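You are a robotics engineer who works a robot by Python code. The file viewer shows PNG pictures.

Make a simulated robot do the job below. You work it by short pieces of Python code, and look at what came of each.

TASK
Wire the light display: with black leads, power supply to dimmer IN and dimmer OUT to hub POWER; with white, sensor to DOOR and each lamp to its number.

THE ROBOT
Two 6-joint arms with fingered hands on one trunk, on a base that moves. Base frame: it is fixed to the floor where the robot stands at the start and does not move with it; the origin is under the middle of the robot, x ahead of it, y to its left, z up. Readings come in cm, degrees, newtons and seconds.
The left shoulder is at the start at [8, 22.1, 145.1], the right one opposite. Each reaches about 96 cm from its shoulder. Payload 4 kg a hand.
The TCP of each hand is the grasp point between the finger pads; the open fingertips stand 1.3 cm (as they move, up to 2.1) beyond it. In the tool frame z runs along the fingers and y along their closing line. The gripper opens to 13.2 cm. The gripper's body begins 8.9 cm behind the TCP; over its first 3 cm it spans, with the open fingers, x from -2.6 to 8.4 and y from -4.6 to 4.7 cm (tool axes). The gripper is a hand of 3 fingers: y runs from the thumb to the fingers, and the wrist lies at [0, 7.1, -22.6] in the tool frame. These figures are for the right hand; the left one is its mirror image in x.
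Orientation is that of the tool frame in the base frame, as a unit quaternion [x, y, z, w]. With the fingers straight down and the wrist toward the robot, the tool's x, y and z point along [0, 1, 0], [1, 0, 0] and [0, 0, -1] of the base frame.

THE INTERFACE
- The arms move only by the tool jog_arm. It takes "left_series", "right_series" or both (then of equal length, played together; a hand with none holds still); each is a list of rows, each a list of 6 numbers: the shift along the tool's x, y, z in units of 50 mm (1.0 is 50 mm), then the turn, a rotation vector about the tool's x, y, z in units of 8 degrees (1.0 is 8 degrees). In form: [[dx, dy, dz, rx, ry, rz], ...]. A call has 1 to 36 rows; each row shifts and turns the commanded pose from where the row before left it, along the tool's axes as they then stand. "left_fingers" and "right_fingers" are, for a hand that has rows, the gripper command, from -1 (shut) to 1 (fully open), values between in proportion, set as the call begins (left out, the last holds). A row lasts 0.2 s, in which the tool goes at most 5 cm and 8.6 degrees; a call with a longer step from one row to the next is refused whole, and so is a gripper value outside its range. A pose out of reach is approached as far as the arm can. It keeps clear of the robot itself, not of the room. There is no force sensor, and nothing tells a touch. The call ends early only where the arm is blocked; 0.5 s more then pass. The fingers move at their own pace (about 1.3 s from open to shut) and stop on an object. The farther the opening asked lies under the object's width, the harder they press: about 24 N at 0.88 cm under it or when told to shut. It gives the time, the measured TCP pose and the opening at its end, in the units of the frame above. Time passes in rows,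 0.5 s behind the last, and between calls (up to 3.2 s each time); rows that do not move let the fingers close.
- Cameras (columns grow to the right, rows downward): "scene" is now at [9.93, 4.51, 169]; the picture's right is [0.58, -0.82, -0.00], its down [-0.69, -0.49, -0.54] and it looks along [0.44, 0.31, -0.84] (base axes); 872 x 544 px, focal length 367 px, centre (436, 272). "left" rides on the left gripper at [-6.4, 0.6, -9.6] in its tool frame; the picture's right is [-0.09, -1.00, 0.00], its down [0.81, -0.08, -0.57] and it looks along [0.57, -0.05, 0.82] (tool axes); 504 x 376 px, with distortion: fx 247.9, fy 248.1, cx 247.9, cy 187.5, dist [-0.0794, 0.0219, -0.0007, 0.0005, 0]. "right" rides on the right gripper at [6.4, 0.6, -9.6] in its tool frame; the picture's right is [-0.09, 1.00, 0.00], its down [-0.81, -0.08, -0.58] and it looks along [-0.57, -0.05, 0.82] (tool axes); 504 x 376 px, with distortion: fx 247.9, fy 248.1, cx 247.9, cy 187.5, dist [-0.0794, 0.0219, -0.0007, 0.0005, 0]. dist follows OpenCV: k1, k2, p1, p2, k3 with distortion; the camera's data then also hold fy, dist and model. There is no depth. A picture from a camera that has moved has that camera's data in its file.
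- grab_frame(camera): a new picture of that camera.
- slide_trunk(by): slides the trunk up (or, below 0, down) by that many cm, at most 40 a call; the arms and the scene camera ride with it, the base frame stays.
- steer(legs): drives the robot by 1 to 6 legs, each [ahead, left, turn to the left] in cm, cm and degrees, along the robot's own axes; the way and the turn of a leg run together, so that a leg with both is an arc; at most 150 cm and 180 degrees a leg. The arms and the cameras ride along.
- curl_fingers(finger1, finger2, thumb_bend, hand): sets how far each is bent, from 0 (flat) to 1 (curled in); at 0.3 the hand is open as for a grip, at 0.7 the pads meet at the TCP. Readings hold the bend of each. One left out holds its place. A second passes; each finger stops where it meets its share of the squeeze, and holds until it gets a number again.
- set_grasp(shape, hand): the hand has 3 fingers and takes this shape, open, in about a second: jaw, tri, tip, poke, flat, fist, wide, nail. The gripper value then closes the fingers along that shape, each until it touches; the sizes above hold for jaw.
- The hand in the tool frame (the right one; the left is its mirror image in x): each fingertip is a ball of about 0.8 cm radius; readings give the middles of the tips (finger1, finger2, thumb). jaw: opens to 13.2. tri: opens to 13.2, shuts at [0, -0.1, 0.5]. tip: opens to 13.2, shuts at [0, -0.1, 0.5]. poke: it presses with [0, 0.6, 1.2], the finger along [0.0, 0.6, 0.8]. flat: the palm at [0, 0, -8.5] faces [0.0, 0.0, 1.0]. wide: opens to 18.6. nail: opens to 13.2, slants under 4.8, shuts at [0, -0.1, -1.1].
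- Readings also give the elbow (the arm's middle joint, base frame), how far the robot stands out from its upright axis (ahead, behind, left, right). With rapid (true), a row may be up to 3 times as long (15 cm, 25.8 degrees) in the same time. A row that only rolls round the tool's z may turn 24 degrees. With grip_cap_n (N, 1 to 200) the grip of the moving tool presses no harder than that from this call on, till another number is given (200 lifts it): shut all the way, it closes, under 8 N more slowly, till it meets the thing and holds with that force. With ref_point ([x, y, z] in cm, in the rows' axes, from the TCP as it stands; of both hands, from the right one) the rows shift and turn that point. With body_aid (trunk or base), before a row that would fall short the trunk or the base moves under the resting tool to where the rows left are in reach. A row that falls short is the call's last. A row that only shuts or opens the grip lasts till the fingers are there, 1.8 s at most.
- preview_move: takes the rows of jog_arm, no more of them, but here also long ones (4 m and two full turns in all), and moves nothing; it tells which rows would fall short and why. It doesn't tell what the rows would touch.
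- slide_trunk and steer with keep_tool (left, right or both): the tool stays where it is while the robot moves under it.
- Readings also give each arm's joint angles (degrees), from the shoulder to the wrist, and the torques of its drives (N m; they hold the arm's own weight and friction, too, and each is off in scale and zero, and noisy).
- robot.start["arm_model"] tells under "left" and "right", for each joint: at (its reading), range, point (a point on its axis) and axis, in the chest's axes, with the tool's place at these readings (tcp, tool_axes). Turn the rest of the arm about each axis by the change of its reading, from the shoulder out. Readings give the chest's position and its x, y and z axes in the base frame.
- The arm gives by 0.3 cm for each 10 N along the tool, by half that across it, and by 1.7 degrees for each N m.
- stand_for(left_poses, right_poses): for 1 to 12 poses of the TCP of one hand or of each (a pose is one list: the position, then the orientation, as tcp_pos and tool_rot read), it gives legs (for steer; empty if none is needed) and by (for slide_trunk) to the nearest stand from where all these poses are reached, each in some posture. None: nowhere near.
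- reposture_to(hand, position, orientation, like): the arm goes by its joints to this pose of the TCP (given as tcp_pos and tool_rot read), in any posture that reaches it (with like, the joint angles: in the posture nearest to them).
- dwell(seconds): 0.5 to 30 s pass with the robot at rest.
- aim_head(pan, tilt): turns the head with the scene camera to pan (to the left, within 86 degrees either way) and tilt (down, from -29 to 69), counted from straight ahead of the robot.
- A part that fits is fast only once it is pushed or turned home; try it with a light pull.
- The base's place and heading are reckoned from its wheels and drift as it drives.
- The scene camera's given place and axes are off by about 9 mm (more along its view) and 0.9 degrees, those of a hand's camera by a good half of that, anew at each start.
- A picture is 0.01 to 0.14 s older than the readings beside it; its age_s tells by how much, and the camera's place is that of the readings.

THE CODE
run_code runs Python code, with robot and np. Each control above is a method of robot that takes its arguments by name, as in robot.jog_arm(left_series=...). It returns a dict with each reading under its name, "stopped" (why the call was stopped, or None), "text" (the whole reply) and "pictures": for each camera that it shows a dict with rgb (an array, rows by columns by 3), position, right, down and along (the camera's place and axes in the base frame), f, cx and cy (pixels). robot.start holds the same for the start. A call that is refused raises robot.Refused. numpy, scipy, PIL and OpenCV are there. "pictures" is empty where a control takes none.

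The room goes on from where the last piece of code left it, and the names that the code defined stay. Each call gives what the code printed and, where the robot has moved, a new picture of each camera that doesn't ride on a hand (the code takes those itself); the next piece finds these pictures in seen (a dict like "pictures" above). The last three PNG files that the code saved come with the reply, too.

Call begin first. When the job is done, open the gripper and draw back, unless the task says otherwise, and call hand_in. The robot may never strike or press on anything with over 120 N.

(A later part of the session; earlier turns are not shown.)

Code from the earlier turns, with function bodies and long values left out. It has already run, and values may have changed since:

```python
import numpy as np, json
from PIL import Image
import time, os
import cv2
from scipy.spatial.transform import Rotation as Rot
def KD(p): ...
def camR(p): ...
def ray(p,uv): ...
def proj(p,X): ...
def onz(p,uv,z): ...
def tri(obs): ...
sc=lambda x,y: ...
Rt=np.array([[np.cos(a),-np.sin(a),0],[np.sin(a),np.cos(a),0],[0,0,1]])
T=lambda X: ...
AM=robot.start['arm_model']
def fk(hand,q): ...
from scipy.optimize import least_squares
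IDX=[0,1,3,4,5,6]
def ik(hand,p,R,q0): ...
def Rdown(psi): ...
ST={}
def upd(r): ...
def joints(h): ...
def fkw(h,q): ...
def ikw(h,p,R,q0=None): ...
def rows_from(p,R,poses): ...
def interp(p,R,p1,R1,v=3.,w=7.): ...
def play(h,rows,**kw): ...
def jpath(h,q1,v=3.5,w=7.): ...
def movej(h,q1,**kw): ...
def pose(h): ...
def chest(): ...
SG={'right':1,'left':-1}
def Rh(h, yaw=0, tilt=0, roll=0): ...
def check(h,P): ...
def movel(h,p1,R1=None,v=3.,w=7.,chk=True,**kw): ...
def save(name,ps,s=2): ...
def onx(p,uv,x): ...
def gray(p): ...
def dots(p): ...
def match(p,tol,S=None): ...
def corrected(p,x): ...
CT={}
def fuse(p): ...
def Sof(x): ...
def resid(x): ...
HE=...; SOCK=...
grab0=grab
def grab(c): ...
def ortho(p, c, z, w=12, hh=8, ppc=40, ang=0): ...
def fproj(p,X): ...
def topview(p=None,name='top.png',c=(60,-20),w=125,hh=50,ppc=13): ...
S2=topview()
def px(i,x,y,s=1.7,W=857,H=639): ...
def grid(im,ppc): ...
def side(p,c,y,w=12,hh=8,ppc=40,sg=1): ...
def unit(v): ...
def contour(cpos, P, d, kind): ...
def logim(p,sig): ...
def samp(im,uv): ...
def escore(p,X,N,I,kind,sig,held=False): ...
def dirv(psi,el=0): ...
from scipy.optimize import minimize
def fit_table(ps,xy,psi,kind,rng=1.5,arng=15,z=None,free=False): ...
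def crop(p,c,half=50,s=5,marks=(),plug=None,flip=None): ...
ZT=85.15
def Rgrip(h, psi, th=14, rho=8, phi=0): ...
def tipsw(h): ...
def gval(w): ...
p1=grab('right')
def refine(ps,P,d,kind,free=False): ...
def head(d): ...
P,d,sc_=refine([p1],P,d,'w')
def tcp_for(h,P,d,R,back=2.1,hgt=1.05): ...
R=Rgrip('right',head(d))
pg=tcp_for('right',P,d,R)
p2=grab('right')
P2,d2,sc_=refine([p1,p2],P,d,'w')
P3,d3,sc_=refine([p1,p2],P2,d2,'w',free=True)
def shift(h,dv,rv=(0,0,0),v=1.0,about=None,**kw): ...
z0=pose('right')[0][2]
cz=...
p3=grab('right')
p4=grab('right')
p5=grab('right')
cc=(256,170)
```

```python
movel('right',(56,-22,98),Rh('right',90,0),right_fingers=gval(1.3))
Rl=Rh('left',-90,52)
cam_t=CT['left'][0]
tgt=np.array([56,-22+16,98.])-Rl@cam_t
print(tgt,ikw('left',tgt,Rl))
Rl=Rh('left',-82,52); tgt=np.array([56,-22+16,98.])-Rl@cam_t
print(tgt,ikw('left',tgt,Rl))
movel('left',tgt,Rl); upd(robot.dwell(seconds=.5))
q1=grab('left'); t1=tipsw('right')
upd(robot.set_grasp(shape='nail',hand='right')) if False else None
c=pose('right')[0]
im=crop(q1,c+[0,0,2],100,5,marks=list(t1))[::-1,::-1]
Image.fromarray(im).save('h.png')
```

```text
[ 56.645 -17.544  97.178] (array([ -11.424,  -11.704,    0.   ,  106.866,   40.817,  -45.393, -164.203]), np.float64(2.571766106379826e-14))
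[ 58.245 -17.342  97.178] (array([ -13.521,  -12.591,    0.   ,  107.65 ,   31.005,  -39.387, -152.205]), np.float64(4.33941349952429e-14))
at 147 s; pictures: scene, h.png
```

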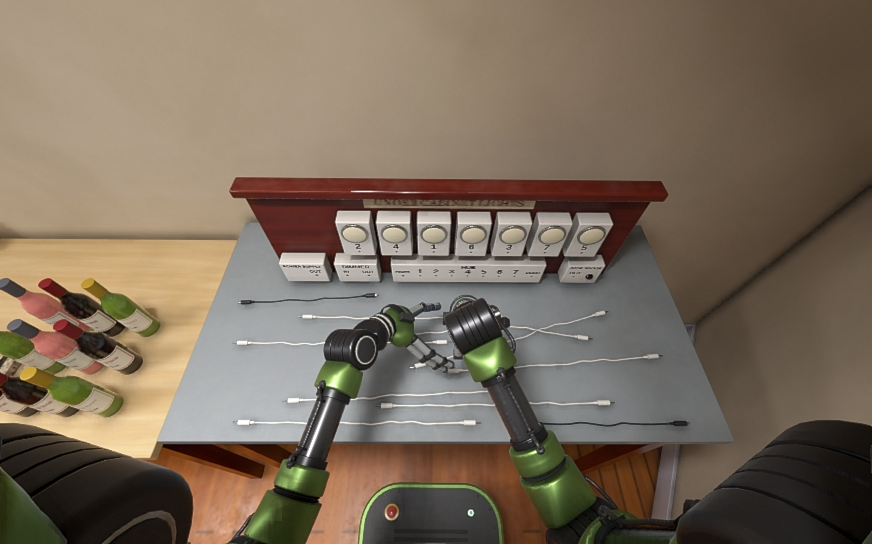

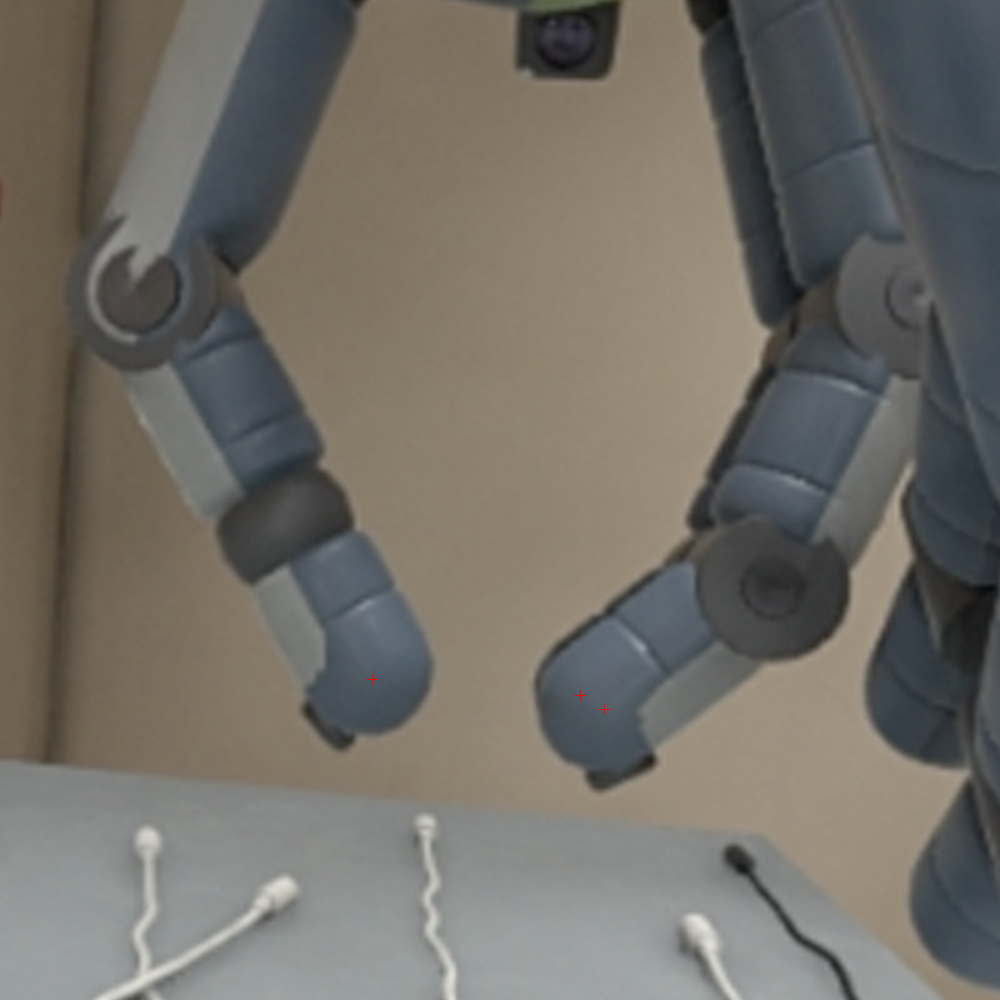

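```python
shift('left',(0,4,1.0),v=3)
upd(robot.set_grasp(shape='nail',hand='right'))
play('right',[[0]*6]*7,right_fingers=gval(3.5))
shift('left',(0,-4,0),v=3); upd(robot.dwell(seconds=.5))
ims=[]
for w in (3.5,2.1,1.0):
    play('right',[[0]*6]*4,right_fingers=gval(w))
    q1=grab('left'); t1=tipsw('right'); print(ST['right_fingertips'],ST['right_width'],ST['right_bend'])
    ims.append(crop(q1,pose('right')[0]+[0,0,1.5],58,5,marks=list(t1))[::-1,::-1])
Image.fromarray(np.hstack(ims)).save('h.png')
```

```text
[[1.21, 2.51, -1.04], [-1.22, 2.49, -1.0], [0.0, -2.66, -1.13]] 3.43 [0.64, 0.64, 0.48]
[[1.17, 1.77, -1.07], [-1.18, 1.78, -1.04], [-0.05, -1.95, -1.25]] 2.01 [0.7, 0.69, 0.48]
[[1.17, 1.33, -1.08], [-1.22, 1.31, -1.11], [-0.01, -1.43, -1.2]] 1.01 [0.72, 0.72, 0.54]
at 157 s; pictures: scene, h.png
```

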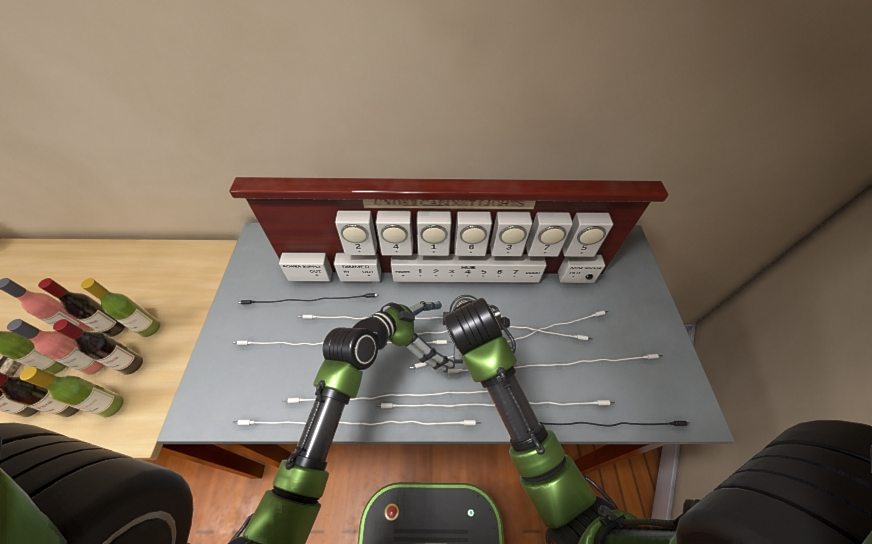

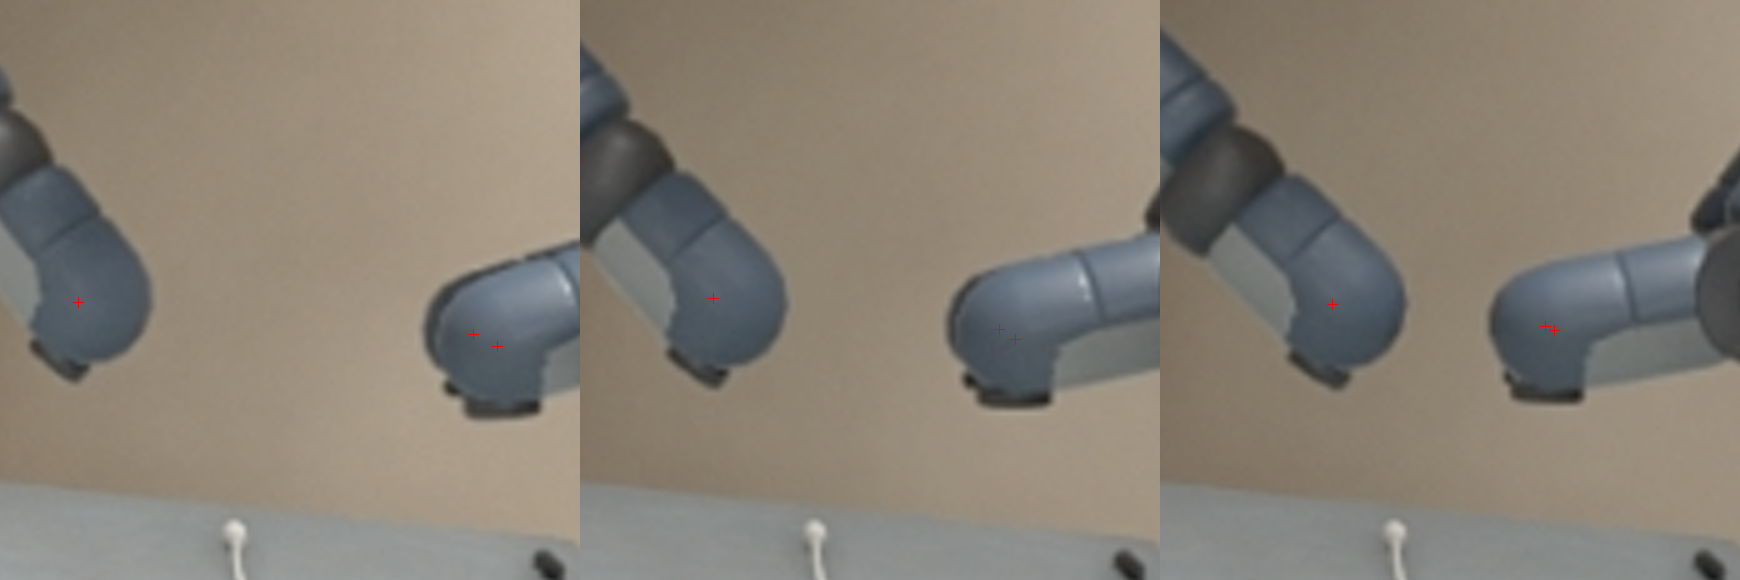

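```python
shift('left',(0,14,3),v=3)
upd(robot.set_grasp(shape='jaw',hand='right'))
PC={'right':np.array([-0.6,0,0.46]),'left':np.array([0.6,0,0.46])}
def axesB(h,th):
    s=SG[h];n=unit([-1.2*s,2.36,0.08]);m=unit([2.36*s,1.2,0]);z=s*np.cross(m,n)
    c,si=np.cos(np.radians(th)),np.sin(np.radians(th))
    d=c*m+si*z;u=si*m-c*z
    return d,np.cross(u,d),u
def RB(h,psi,th=55,el=0,roll=0):
    A=np.array(axesB(h,th)).T
    return Rot.from_euler('ZYX',[psi,-el,roll],degrees=True).as_matrix()@A.T
print(RB('right',0),np.linalg.det(RB('left',0)))
def ikfast(h,p,R):
    # closed form: chest frame -> list of solutions
    m=AM[h]; p0,R0,pts=fk(h,np.zeros(7)); w0=pts[5]
    wt=R0.T@(w0-p0); W=p+R@wt; sh=pts[1]; s=SG[h]
    v=W-sh; q1=-s*np.degrees(np.arctan2(v[1],v[0])); r=np.hypot(v[0],v[1]); D=np.hypot(r,v[2])
    e0=pts[3]-sh; f0=w0-pts[3]; l1=np.hypot(e0[0],e0[2]); l2=np.hypot(f0[0],f0[2])
    if D>=l1+l2: return []
    a1=np.arctan2(e0[0],-e0[2]); a2=np.arctan2(f0[0],-f0[2])
    g=np.arctan2(r,-v[2]); b1=np.arccos((l1*l1+D*D-l2*l2)/(2*l1*D)); b2=np.arccos((l2*l2+D*D-l1*l1)/(2*l2*D))
    q2=np.degrees(g-b1-a1); q4=np.degrees(g+b2-a2)-q2
    R3=fk(h,[q1,q2,0,q4,0,0,0])[1]@R0.T
    M=R3.T@R@R0.T
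    e=Rot.from_matrix(M).as_euler('ZYZ',degrees=True); out=[]
    for A,B,C in (e,(e[0]+180,-e[1],e[2]+180)):
        wr=lambda x:(x+180)%360-180
        out.append(np.array([q1,q2,0,q4,wr(-s*A),-B,wr(-s*C)]))
    return out
for h in ['right','left']:
    q=joints(h);p,R,_=fk(h,q);print(q,ikfast(h,p,R))
def margin(h,q):
    rg=np.array(AM[h]['range'],float)[IDX];return float(np.min(np.minimum(q[IDX]-rg[:,0],rg[:,1]-q[IDX])))
for nm,psi,z,xs in [('pick right-pointing',-90,86,(35,45,55,65)),('pick left-pointing',90,86,(35,45,55,65)),('insert',0,90,(60,68,76))]:
  for cz in(145,):
    print(nm,cz)
    for x in xs:
        row=[]
        for y in(15,0,-15,-30,-45,-60):
            R=RB('right',psi);ss=ikfast('right',np.array([x,y,z-cz])-R@PC['right'],R)
            ss=[q for q in ss if q[5]<0]
            row.append(('%s'%np.round(ss[0][IDX]).astype(int).tolist() if ss else '-').replace(' ','')+('' if ss and margin('right',ss[0])>3 else 'X'))
        print(x,' '.join(row))
```

```text
[[ 0.522  0.238  0.819]
 [ 0.453 -0.891 -0.03 ]
 [ 0.722  0.387 -0.573]] 1.0
[ -28.9   -6.2    0.   118.   -18.7  -76.3 -152.2] [array([ -28.837,   -6.207,    0.   ,  117.986,  -18.76 ,  -75.808, -152.183]), array([-28.837,  -6.207,   0.   , 117.986, 161.24 ,  75.808,  27.817])]
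[  13.2  -13.3    0.   115.3   48.7  -61.2 -172.9] [array([  13.16 ,  -13.301,    0.   ,  115.306,   48.699,  -60.772, -173.015]), array([  13.16 ,  -13.301,    0.   ,  115.306, -131.301,   60.772,    6.985])]
pick right-pointing 145
35 -X [-60,11,74,-45,-94,-163] [-47,-8,96,-46,-87,-174]X [-22,-21,107,-44,-67,169]X [15,-23,108,-26,-45,133] [43,-11,99,3,-41,92]
45 -X [-50,22,59,-47,-84,-167] [-37,4,83,-46,-79,179]X [-16,-7,95,-42,-64,163] [11,-8,96,-29,-49,137] [33,1,87,-8,-41,107]
55 -X [-43,41,26,-50,-69,-161] [-30,18,65,-46,-70,178]X [-12,8,77,-41,-61,161] [8,7,79,-31,-49,141] [26,15,68,-16,-39,118]
65 -X -X [-25,41,26,-52,-56,-173]X [-10,27,51,-44,-53,166] [7,26,52,-36,-43,149] [22,36,35,-29,-29,134]
pick left-pointing 145
35 [-32,1,86,45,-101,-9] [-9,-7,95,38,-116,-26]X [16,-6,93,22,-129,-52]X [37,5,82,3,-133,-79]X [50,24,56,-9,-125,-96]X -X
45 [-25,16,68,43,-102,-16] [-7,8,77,37,-116,-29]X [13,10,76,25,-126,-49]X [30,19,62,9,-127,-71]X -X -X
55 [-21,37,33,40,-95,-28] [-6,27,50,34,-110,-36] [10,29,48,24,-117,-51]X -X -X -X
65 -X -X -X -X -X -X
insert 145
60 [-42,15,75,8,-44,85] [-25,2,92,22,-52,65] [-3,-4,98,36,-64,42] [20,0,95,44,-78,23] [38,11,80,46,-90,9] [50,31,51,45,-91,-7]
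68 [-36,27,58,16,-40,75] [-21,13,77,26,-51,58] [-2,8,84,37,-62,40] [17,12,80,44,-74,24] [33,23,64,46,-82,9] -X
76 [-32,48,19,32,-25,54] [-18,27,57,32,-47,50] [-2,22,65,39,-58,36] [14,25,60,45,-68,21] [29,39,37,48,-72,3] -X
at 159 s; pictures: scene
```

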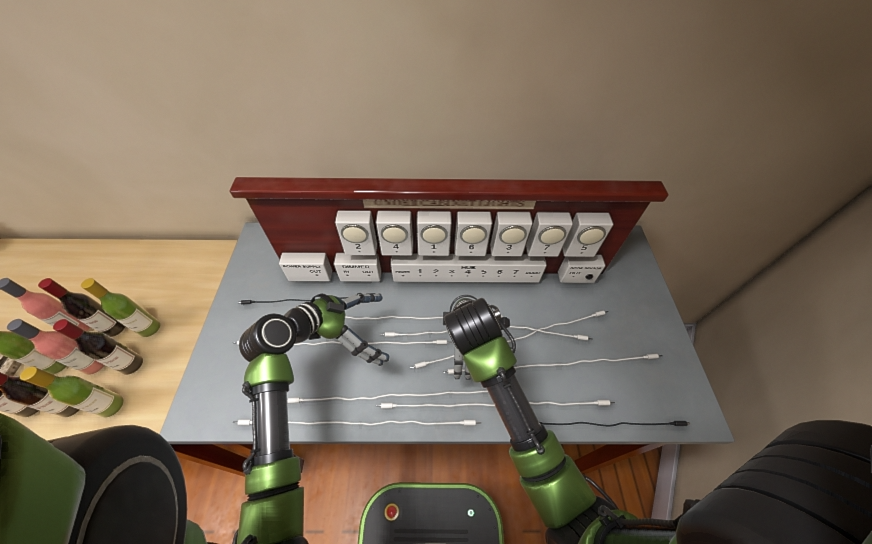

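```python
def ikq(h,p,R,ch=None):
    c,Rc=ch or chest(); ss=[q for q in ikfast(h,Rc.T@(np.array(p)-c),Rc.T@R) if q[5]<0]
    return ss[0] if ss else None
def handpts(h,p,R,w=None):
    s=SG[h];w=ST[h+'_width'] if w is None else w;y=w/2+1.6
    L=[(s*2,y,1.3),(-s*2,y,1.3),(0,-y,1.3),(s*8.4,0.6,-9),(s*7.5,0.6,-12),(-s*2.8,4.6,-9),(-s*2.8,-4.6,-9),(s*2.8,4.6,-9),(s*2.8,-4.6,-9),(0,-y-3.5,-4),(s*2.2,y+3.5,-4),(-s*2.2,y+3.5,-4)]
    P=np.array(L)@R.T+p; W=p+R@np.array([0,7.1,-22.6])
    return np.vstack([P,W+[5.5,0,0],W-[0,0,6],W+[0,6,0],W-[0,6,0]])
def clear(h,P):
    A=np.vstack([handpts(h,p,R) for p,R in P]); over=A[A[:,0]>35]
    return (over[:,2].min() if len(over) else 200),A[:,0].max(),A[:,1].min(),A[:,1].max()
def goto(h,p,R,zmin=89.,xmax=78.,dry=False,**kw):
    q=ikq(h,p,R)
    if q is None or margin(h,q)<0: raise RuntimeError('no ik %s'%q)
    return gotoq(h,q,zmin,xmax,dry,fin=(np.array(p,float),R),**kw)
def gotoq(h,q,zmin=89.,xmax=78.,dry=False,fin=None,**kw):
    P=jpath(h,q);c=clear(h,P)
    if dry: return q,c
    if c[0]<zmin or c[1]>xmax or c[3]>47 or c[2]<-85: raise RuntimeError('path too near %s %s'%(np.round(c,1),q))
    r=play(h,rows_from(*P[0],P[1:]),**kw)
    if fin is not None and not r['stopped']:
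        p,R=pose(h)
        if np.linalg.norm(p-fin[0])>0.2 or Rot.from_matrix(R.T@fin[1]).magnitude()>0.01: movel(h,*fin,chk=False)
    return r
def place(h,c,R): return np.array(c,float)-R@PC[h]
QPARK=np.array([8,-18,0,128,35,-62,40.])
for h in ['left','right']: print(h,fkw(h,QPARK)[0],gotoq(h,QPARK,dry=True))
```

```text
left [ 66.312   8.375 110.728] (array([  8., -18.,   0., 128.,  35., -62.,  40.]), (np.float64(99.07560597374122), np.float64(69.56226414859596), np.float64(-10.705908473256624), np.float64(18.95759844609119)))
right [ 66.351 -40.031 110.732] (array([  8., -18.,   0., 128.,  35., -62.,  40.]), (np.float64(96.76934370272622), np.float64(70.58825445222196), np.float64(-50.35271256849329), np.float64(-10.142507059208373)))
at 159 s; pictures: none, as the robot has not moved
```

```python
QPARK=np.array([14,-25,0,130,30,-60,55.])
print(fkw('left',QPARK)[0])
gotoq('left',QPARK); gotoq('right',QPARK)
# scene camera offset from the mapped sockets
S3=grab('scene')
def hover(h,xy,psi,hh=6,th=55,w=2.6):
    R=RB(h,psi,th); return goto(h,place(h,(xy[0],xy[1],ZT+0.9+hh),R),R,**{h+'_fingers':gval(w)})
ZT=85.22
hover('right',(46.8,-55.0),-90); upd(robot.dwell(seconds=.5)); print(joints('right'))
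p1=grab('right')
P,d,sc_=fit_table([p1],(46.8,-55.8),-90,'w');P,d,sc_=refine([p1],P,d,'w');print(P,head(d),sc_)
print(tipsw('right'),ST['right_width'])
save('h.png',[p1['rgb'],cv2.resize(crop(p1,P-d,47,4,plug=(P,d,'w')),(376,376))],1.8)
```

```text
[ 59.985  14.551 105.638]
Traceback (most recent call last):
  File "code28", line 10, in <module>
    hover('right',(46.8,-55.0),-90); upd(robot.dwell(seconds=.5)); print(joints('right'))
    ~~~~~^^^^^^^^^^^^^^^^^^^^^^^^^^
  File "code28", line 8, in hover
    R=RB(h,psi,th); return goto(h,place(h,(xy[0],xy[1],ZT+0.9+hh),R),R,**{h+'_fingers':gval(w)})
                           ~~~~^^^^^^^^^^^^^^^^^^^^^^^^^^^^^^^^^^^^^^^^^^^^^^^^^^^^^^^^^^^^^^^^^
  File "code27", line 16, in goto
    return gotoq(h,q,zmin,xmax,dry,fin=(np.array(p,float),R),**kw)
  File "code27", line 20, in gotoq
    if c[0]<zmin or c[1]>xmax or c[3]>47 or c[2]<-85: raise RuntimeError('path too near %s %s'%(np.round(c,1),q))
                                                      ^^^^^^^^^^^^^^^^^^^^^^^^^^^^^^^^^^^^^^^^^^^^^^^^^^^^^^^^^^^
RuntimeError: path too near [ 88.9  63.3 -59.4 -32.1] [  0.396 -24.759   0.    112.36  -35.186 -54.267 148.376]
at 176 s; pictures: scene
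```

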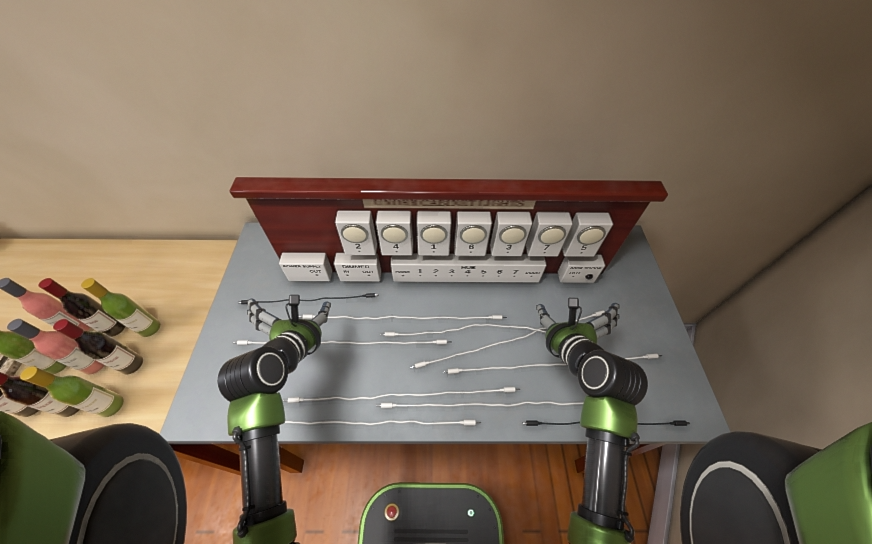

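```python
def grip(h,w,n=1,**kw): return play(h,[[0]*6]*n,**{h+'_fingers':gval(w)},**kw)
def hover(h,xy,psi,hh=6,th=55,w=2.6):
    if abs(ST[h+'_width']-w)>0.5: grip(h,w)
    R=RB(h,psi,th); return goto(h,place(h,(xy[0],xy[1],ZT+0.9+hh),R),R,zmin=87.5)
hover('right',(46.8,-55.0),-90); upd(robot.dwell(seconds=.5)); print(joints('right'))
p1=grab('right')
P,d,sc_=fit_table([p1],(46.8,-55.8),-90,'w');P,d,sc_=refine([p1],P,d,'w');print(P,head(d),sc_)
print(tipsw('right'),ST['right_width'])
save('h.png',[p1['rgb'],cv2.resize(crop(p1,P-d,47,4,plug=(P,d,'w')),(376,376))],1.8)
```

```text
[  0.7 -25.7   0.  113.4 -34.8 -54.1 148.4]
[ 47.192 -57.31   85.78 ] -88.52747821227865 25.802303314208984
[[ 45.64  -56.46   94.161]
 [ 44.576 -55.149  92.511]
 [ 48.905 -54.67   91.808]] 2.63
at 182 s; pictures: scene, h.png
```

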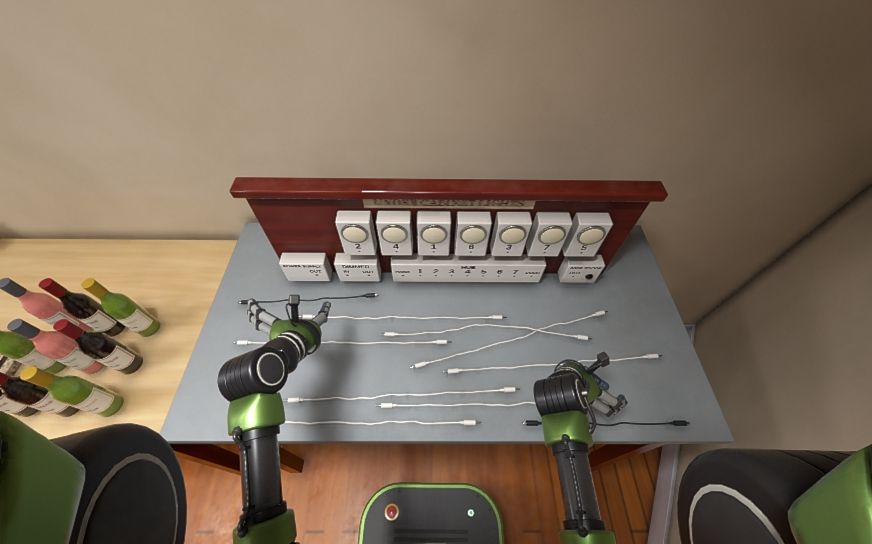

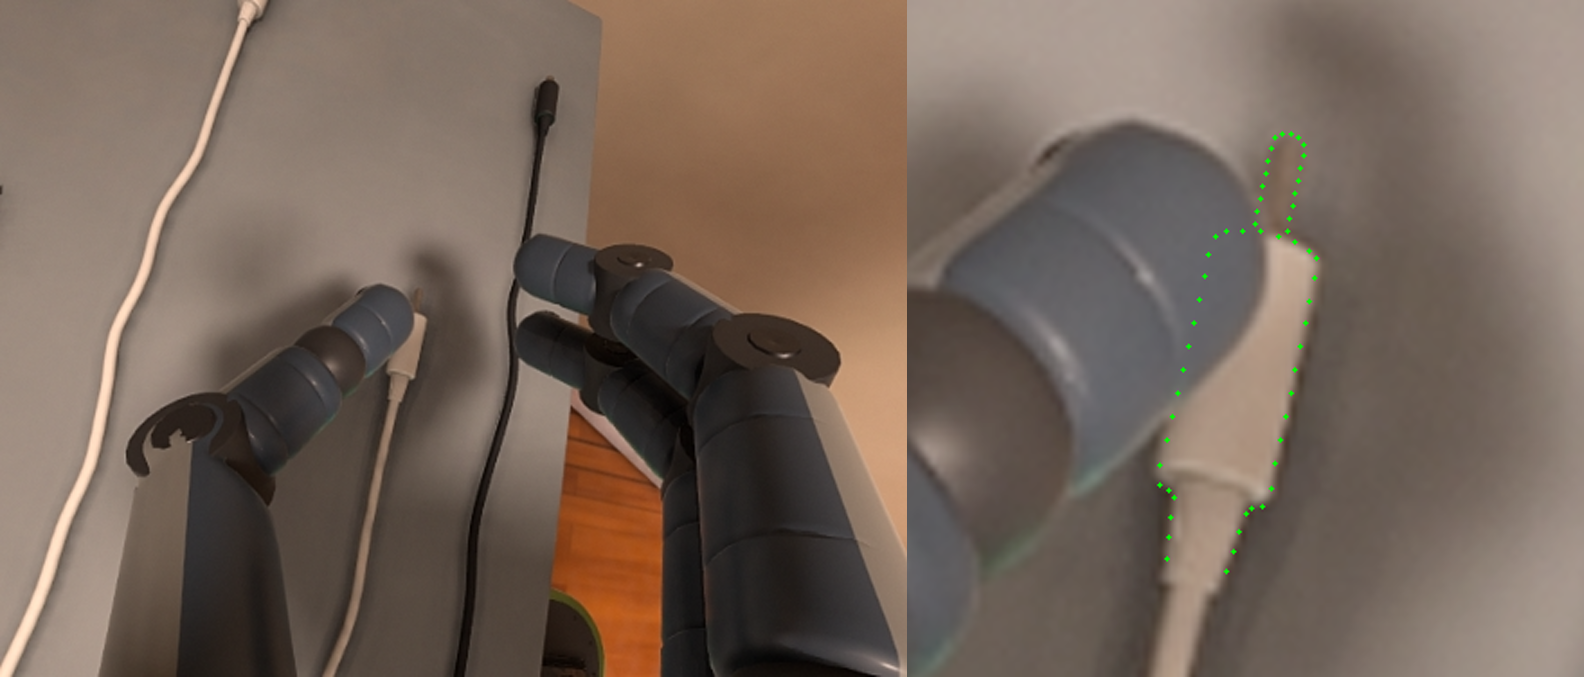

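```python
def lookpose(h,c,psi,hh=5,th=55):
    R=RB(h,psi,th);d=dirv(psi);n=np.cross([0,0,1],d)*SG[h]
    return place(h,np.array([c[0],c[1],ZT+0.9+hh])-d*3.5+n*0.3,R),R
movel('right',*lookpose('right',P-d*1.3,head(d),3.5),right_fingers=gval(1.7)); upd(robot.dwell(seconds=.5))
p2=grab('right')
P,d,sc_=fit_table([p2],(P-1.3*d)[:2],head(d),'w',rng=.6,arng=6);P,d,sc_=refine([p2],P,d,'w');print(P,head(d),sc_)
R=RB('right',head(d)); c=P-2.05*d; c[2]=ZT+0.88
movel('right',place('right',c+[0,0,1.5],R),R,v=2)
print(ST['right_joint torques'])
shift('right',(0,0,c[2]-(pose('right')[0]+pose('right')[1]@PC['right'])[2]),v=0.6)
print(tipsw('right'),ST['right_joint torques'])
p3=grab('right')
play('right',[[0]*6]*6,right_fingers=-1,grip_cap_n=8)
print(ST['right_fingertips'],ST['right_width'],ST['right_bend'],ST['right_joint torques'])
p4=grab('right')
shift('right',(0,0,4),v=0.8); upd(robot.dwell(seconds=.5))
print(ST['right_fingertips'],ST['right_width'],ST['right_bend'])
p5=grab('right')
cc=(256,160)
save('h.png',[crop(p2,P-d,55,5,plug=(P,d,'w'))]+[crop(p,cc,55,5) for p in (p3,p4,p5)],1)
```

```text
[ 47.243 -57.28   85.78 ] -88.34045670924777 33.536617279052734
[-0.93, 0.57, 0.36, 6.84, -0.65, 0.46, -0.2]
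[[ 46.697 -56.541  88.062]
 [ 45.604 -55.315  86.27 ]
 [ 48.954 -54.972  85.977]] [-1.15, -0.05, 0.44, 4.76, 0.0, 0.25, 0.18]
[[1.21, 0.23, 0.37], [-1.26, 1.08, 0.59], [0.08, -0.76, 0.31]] 0.26 [0.72, 0.68, 0.69] [-1.03, 1.19, 0.19, 6.48, -0.66, 0.47, -0.13]
[[1.21, 0.23, 0.37], [-1.26, 1.08, 0.59], [0.08, -0.76, 0.31]] 0.23 [0.73, 0.68, 0.69]
at 190 s; pictures: scene, h.png
```

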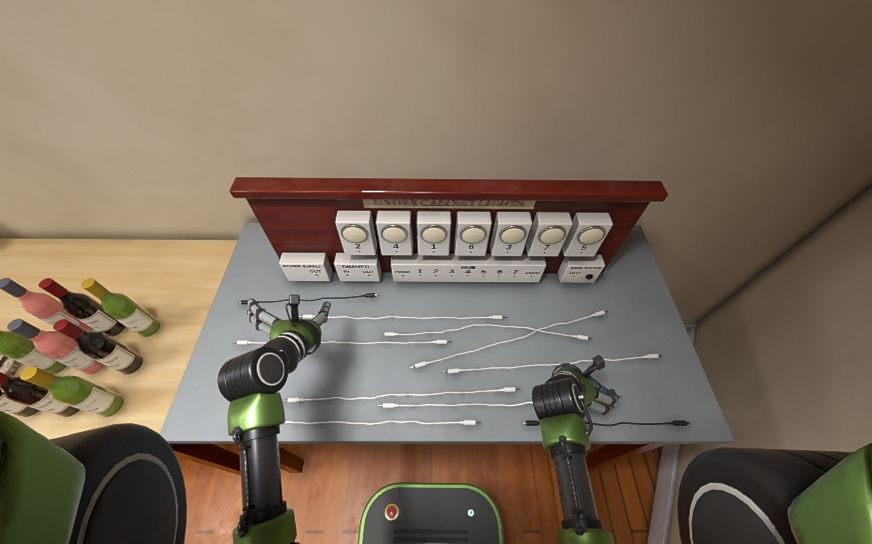

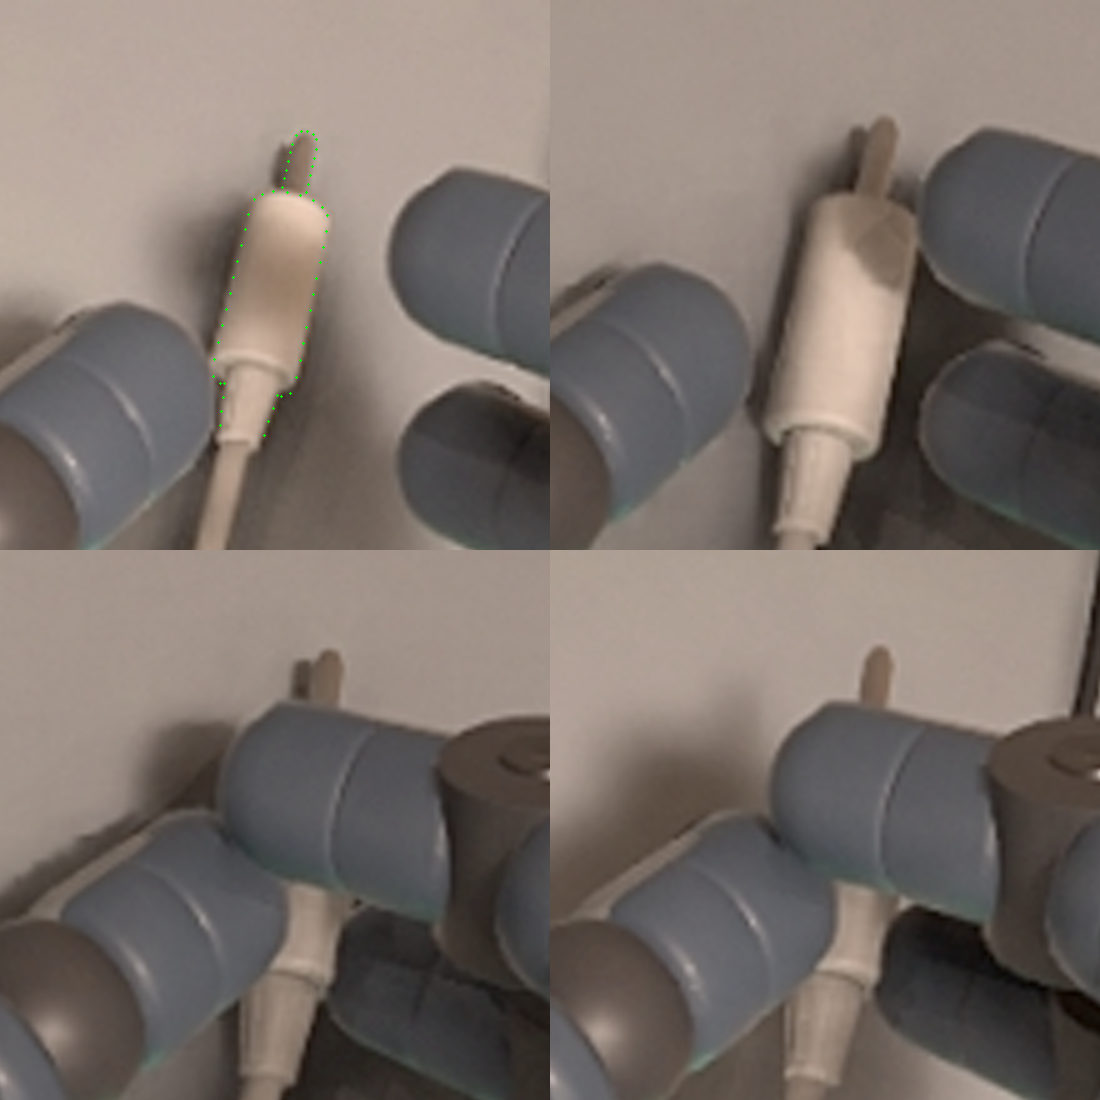

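```python
def watch(g,X,dist=19.,yaw=80,dz=0.,dx=-2.5):
    s=SG[g];R=Rh(g,s*yaw,52);cam=np.array(X,float)+[dx,-s*dist,dz]
    if ST[g+'_width']<12: grip(g,13.2)
    return goto(g,cam-R@CT[g][0],R)
shift('right',(0,0,5),v=2)
R=RB('right',0)
movel('right',place('right',(58,-36,98),R),R,v=2.5)
print(joints('right'))
watch('left',(60,-36,98)); upd(robot.dwell(seconds=.5))
a1,b1=grab('right'),grab('left')
play('right',[[0]*6]*6,right_fingers=-1,grip_cap_n=24); upd(robot.dwell(seconds=1))
print(ST['right_fingertips'],ST['right_width'],ST['right_bend'])
a2,b2=grab('right'),grab('left')
save('h.png',[crop(a1,cc,55,5),crop(b1,(59,-36,98),55,5)[::-1,::-1],crop(a2,cc,55,5),crop(b2,(59,-36,98),55,5)[::-1,::-1]],1)
```

```text
[  9.2 -26.2   0.  123.7  40.1 -73.1  34.3]
[[1.13, 0.07, 0.17], [-1.17, 0.09, 0.23], [0.0, -0.31, 0.14]] 0.0 [0.73, 0.73, 0.75]
at 205 s; pictures: scene, h.png
```

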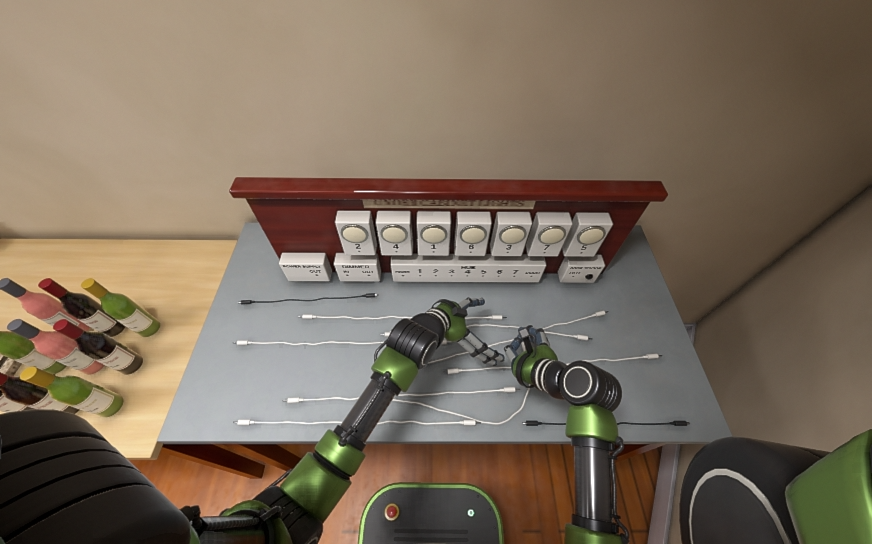

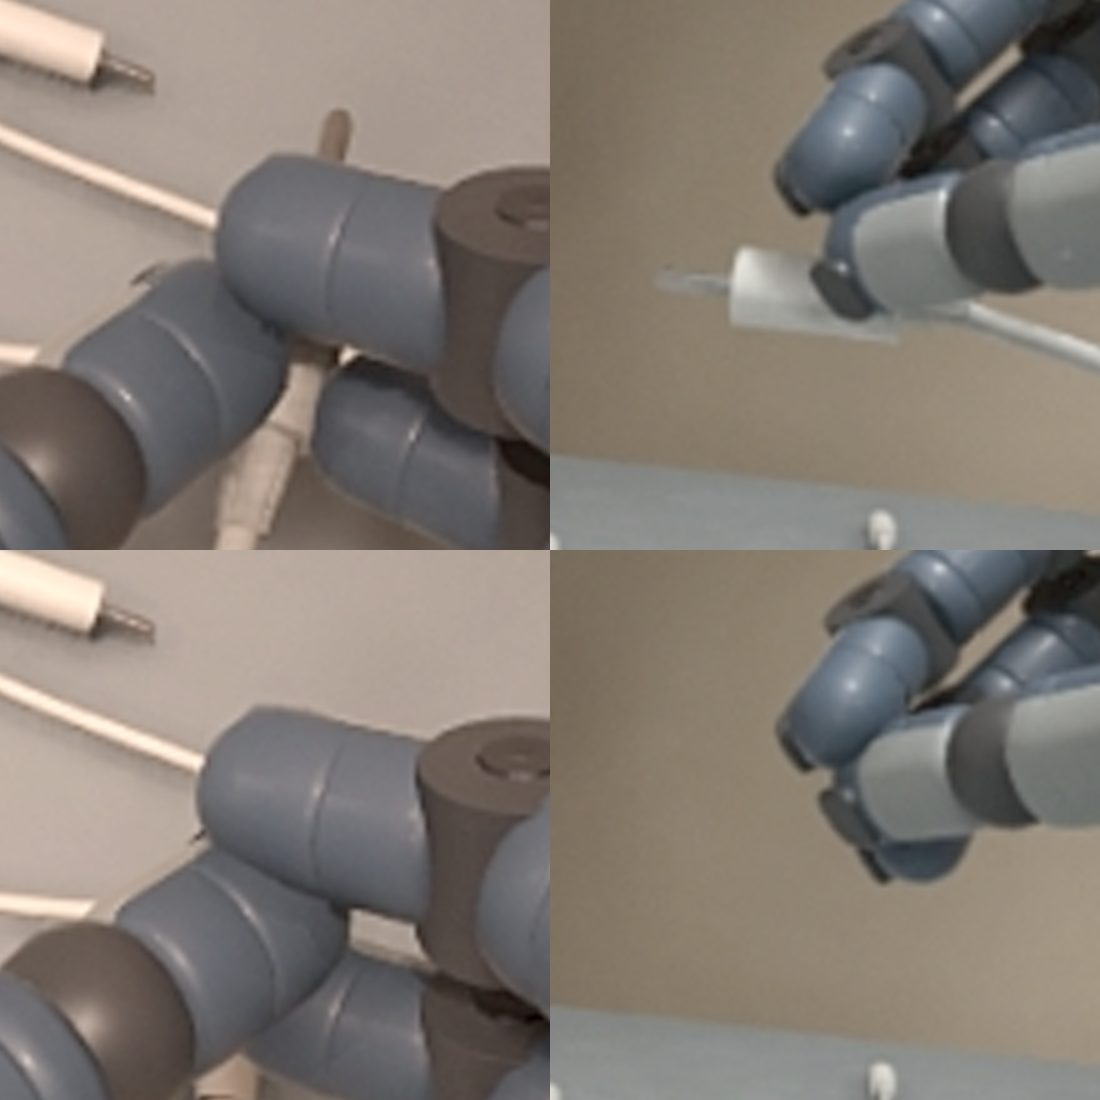

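```python
QP=np.array([22,-32,0,135,30,-65,55.])
print(fkw('left',QP)[0],fkw('left',QP)[2][3])
shift('left',(0,12,4),v=3); grip('left',2.0); grip('right',2.0)
gotoq('right',QP); gotoq('left',QP)
S3=grab('scene')
# scene camera correction from the sockets
obs={'PS':(228,341),'DIN':(349,341),'DOUT':(436,342),'POW':(572,343),'H1':(641,343),'H4':(829,344),'DOOR':(1086,346),'SEN':(1254,346),'L2':(397,246),'L1':(695,248),'L3':(991,250),'L5':(1287,252)}
uv=np.array([(260+(v[0]+.5)/4-.5,190+(v[1]+.5)/4-.5) for v in obs.values()]);XX=np.array([SOCK[k] for k in obs])
ex=[((42.41,-38.62,85.7),proj(S2,[43.0,-37.6,85.4])[0]),((47.2,-55.98,85.78),proj(S2,[47.55,-55.2,85.4])[0]),((54.29,-20.73,85.78),proj(S2,[55.1,-20.05,85.4])[0])]
XX=np.vstack([XX]+[e[0] for e in ex]);uv=np.vstack([uv]+[e[1] for e in ex])
s=least_squares(lambda x:np.r_[(proj(corrected(S2,x),XX)-uv).ravel(),x[:3]*0.4,x[3:]*20],np.zeros(6));print(s.x,np.abs(s.fun).max())
HE['scene']=s.x
def grab(c):
    p=grab0(c)
    return corrected(p if c=='scene' else fuse(p),HE[c])
S3=topview()
for nm,uv_,z in [('bottle',(158,330),86),('bottle2',(120,405),86),('neck',(100,285),115),('table2 corner',(157,457),86),('leg',(298,470),0)]: print(nm,onz(S3,uv_,z))
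```

```text
[ 53.453  17.199 104.091] [  4.312  -0.171 115.266]
[ 0.215  1.294 -1.371  0.01   0.001 -0.013] 1.0090267139494244
bottle [64.153 56.538 86.   ]
bottle2 [44.928 56.657 86.   ]
neck [ 59.197  47.744 115.   ]
table2 corner [34.191 43.215 86.   ]
leg [42.735 40.401  0.   ]
at 217 s; pictures: scene, top.png
```

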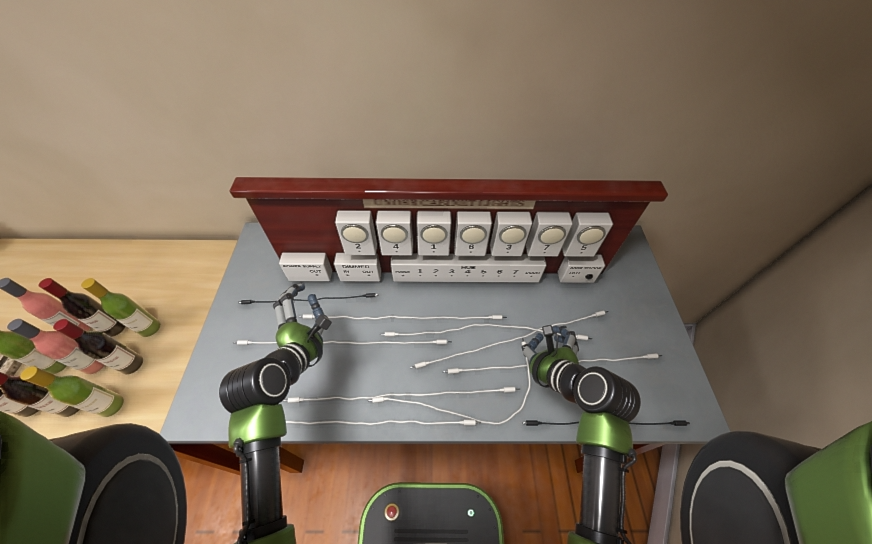

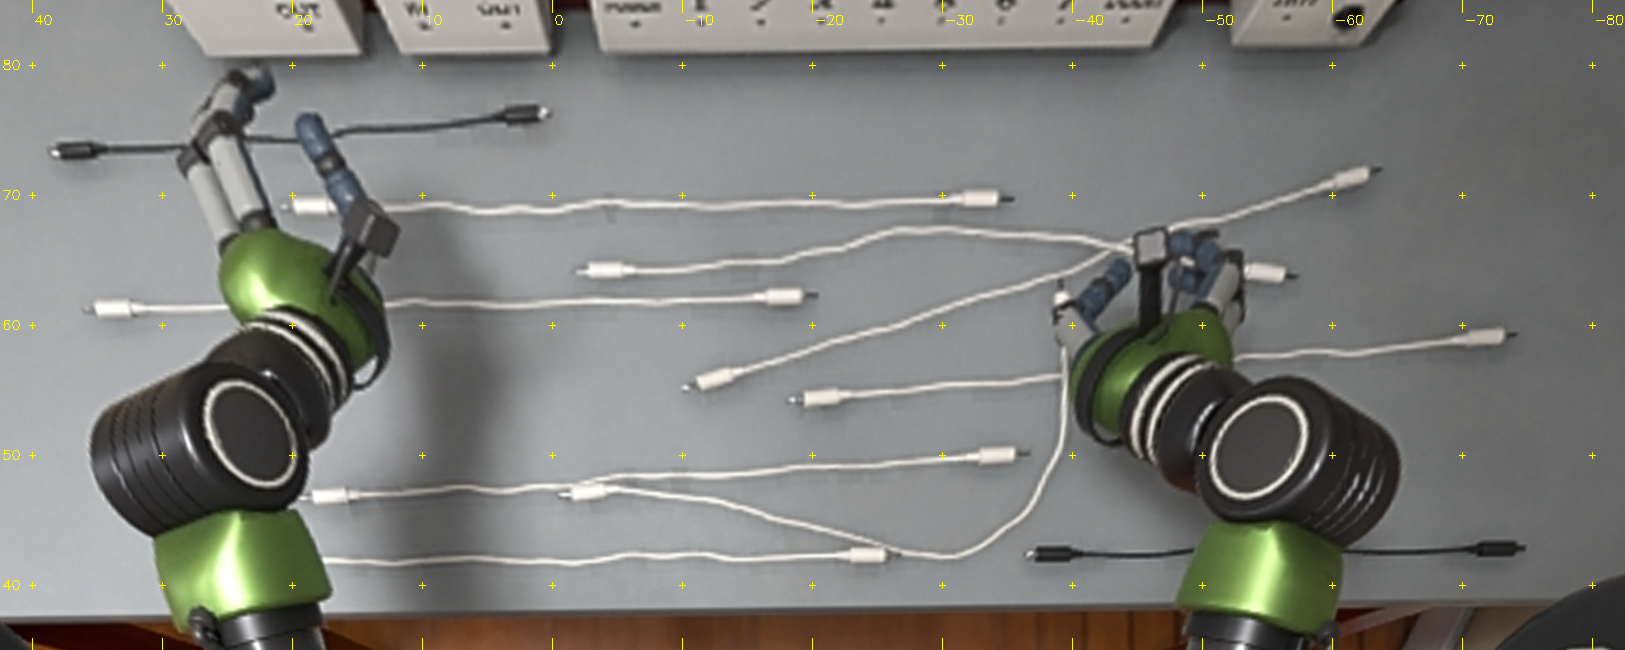

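```python
def score_pose(h,p,R,ch):
    q=ikq(h,p,R,(ch,np.eye(3)))
    if q is None: return -99,None
    return min(margin(h,q),q[0]+45,(q[3]-10)*0.8,q[1]+45,abs(q[5])-10),q
def plan(reqs,xs=(4,8,12,15),ys=range(-40,9,2),zs=(134,138,142,146,150,155),stay=0.15,top=3):
    c0=chest()[0];out=[]
    for x in xs:
        for y in ys:
            if y>4 and x>8: continue
            for z in zs:
                ch=np.array([x,y,z],float);m=99
                for h,p,R in reqs:
                    m=min(m,score_pose(h,p,R,ch)[0])
                    if m<0: break
                out.append((min(m,22)-stay*np.linalg.norm(ch-c0),m,x,y,z))
    out.sort(reverse=True)
    for o in out[:top]: print(np.round(o,1),[np.round(score_pose(h,p,R,np.array(o[2:],float))[1][IDX]).astype(int).tolist() if o[1]>-99 else None for h,p,R in reqs])
    return out[0][2:]
def gp(h,c,psi,th=55): R=RB(h,psi,th); return (h,place(h,c,R),R)
def wp(g,X,dist=19.,yaw=80,dz=0.,dx=-2.5):
    s=SG[g];R=Rh(g,s*yaw,52);cam=np.array(X,float)+[dx,-s*dist,dz];return (g,cam-R@CT[g][0],R)
t0=time.time()
plan([gp('right',(76.2,2.8,86),-68),gp('right',(70,6,92),-68),gp('right',(78,8.6,90),0)],stay=0.02)
print(time.time()-t0)
for q in ([0,-32,0,135,30,-65,55.],[0,-20,0,140,30,-75,55.],[-5,-15,0,140,30,-85,55.]): print(fkw('left',q)[0]-chest()[0],fkw('left',q)[2][[3,5]]-chest()[0])
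```

```text
[  8.9   9.5   4.    8.  134. ] [[-30, 42, 44, -40, -58, 157], [-36, 33, 69, -38, -74, 151], [-19, 24, 81, 24, -64, 63]]
[  7.3   7.9   4.    6.  134. ] [[-31, 45, 38, -41, -57, 161], [-37, 36, 65, -38, -74, 154], [-21, 25, 79, 23, -63, 65]]
[  6.5   7.    8.    8.  138. ] [[-32, 35, 50, -41, -58, 160], [-38, 27, 72, -39, -73, 155], [-21, 17, 84, 24, -61, 63]]
0.7385103702545166
[ 42.954  19.733 -44.975] [[ -9.121  22.026 -33.825]
 [ 25.044  22.057 -29.713]]
[ 49.46   18.656 -35.214] [[ -1.718  22.034 -36.519]
 [ 29.753  22.058 -22.598]]
[ 49.692  14.174 -34.589] [[  1.526  22.563 -37.174]
 [ 31.552  19.952 -20.565]]
at 217 s; pictures: none, as the robot has not moved
```

```python
FR={'R':Rt.copy(),'t':np.zeros(3)}   # table = R.T@base + t
def toT(X): return FR['R'].T@np.array(X,float)+FR['t']
def pose(h): return toT(ST[h+'_tcp_pos']),FR['R'].T@Rot.from_quat(ST[h+'_tool_rot']).as_matrix()
def chest(): return toT(ST['chest position']),FR['R'].T@Rot.from_matrix(np.array(ST['chest axes']).T).as_matrix()
def grab0(c):
    r=robot.grab_frame(camera=c); p=dict(r['pictures'][c]); p['position']=toT(p['position'])
    for k in['right','down','along']: p[k]=FR['R'].T@np.array(p[k],float)
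    p['cam']=c
    if c!='scene': p['tcp']=pose(c)
    return p
FPSI=0.63; FN=dirv(FPSI)
def drive(x,y,z=None):
    c,Rc=chest();hd=head(Rc[:,0]);dv=Rc.T@np.array([x-c[0],y-c[1],0])
    if z is not None and z>c[2]+0.8: upd(robot.slide_trunk(by=float(z-c[2])))
    if np.hypot(dv[0],dv[1])>1: upd(robot.steer(legs=[[float(dv[0]),float(dv[1]),float(-hd) if abs(hd)>1.5 else 0.]]))
    if z is not None and z<c[2]-0.8: upd(robot.slide_trunk(by=float(z-c[2])))
    print('chest',chest()[0],round(head(chest()[1][:,0]),1))
def moved(p,dR,dt):
    q={k:v for k,v in p.items()};q['position']=dR@p['position']+dt
    for k in['right','down','along']: q[k]=dR@p[k]
    if 'tcp' in p: q['tcp']=(dR@p['tcp'][0]+dt,dR@p['tcp'][1])
    return q
def localize(ps,tol=1.2,apply=True,dz=True):
    c=np.mean([p['position'] for p in ps],0)
    def tf(x):
        dR=Rot.from_rotvec([0,0,x[3]/50]).as_matrix();return dR,c-dR@c+x[:3]
    x=np.zeros(4)
    for tl in(tol,0.35):
        ms=[match(moved(p,*tf(x)),tl) for p in ps]
        if sum(map(len,ms))<3: print('few dots',[list(m) for m in ms]);return None
        def f(x): return np.concatenate([(fproj(moved(p,*tf(x)),np.array([SOCK[k] for k in m]))-np.array(list(m.values()))).ravel() for p,m in zip(ps,ms) if m]+[x*[0.4,0.4,4,1.0]])
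        s=least_squares(f,x,loss='soft_l1',f_scale=0.7);x=s.x
    print('localize',x,'n',[len(m) for m in ms],'rms %.2f'%np.sqrt(np.mean(s.fun[:-4]**2)))
    if apply:
        dR,dt=tf(x);FR['t']=dR@FR['t']+dt;FR['R']=FR['R']@dR.T
    return x
QP=np.array([0,-22,0,140,30,-75,55.])
gotoq('right',QP); gotoq('left',QP)
drive(6,12,138)
a,b=grab('left'),grab('right')
save('h.png',[a,b],1.6)
print(pose('left')[0],pose('right')[0])
```

```text
chest [  5.963  12.479 138.1  ] -0.1
[ 54.426  31.1   101.13 ] [ 54.524  -6.243 101.17 ]
at 226 s; pictures: scene, h.png
```

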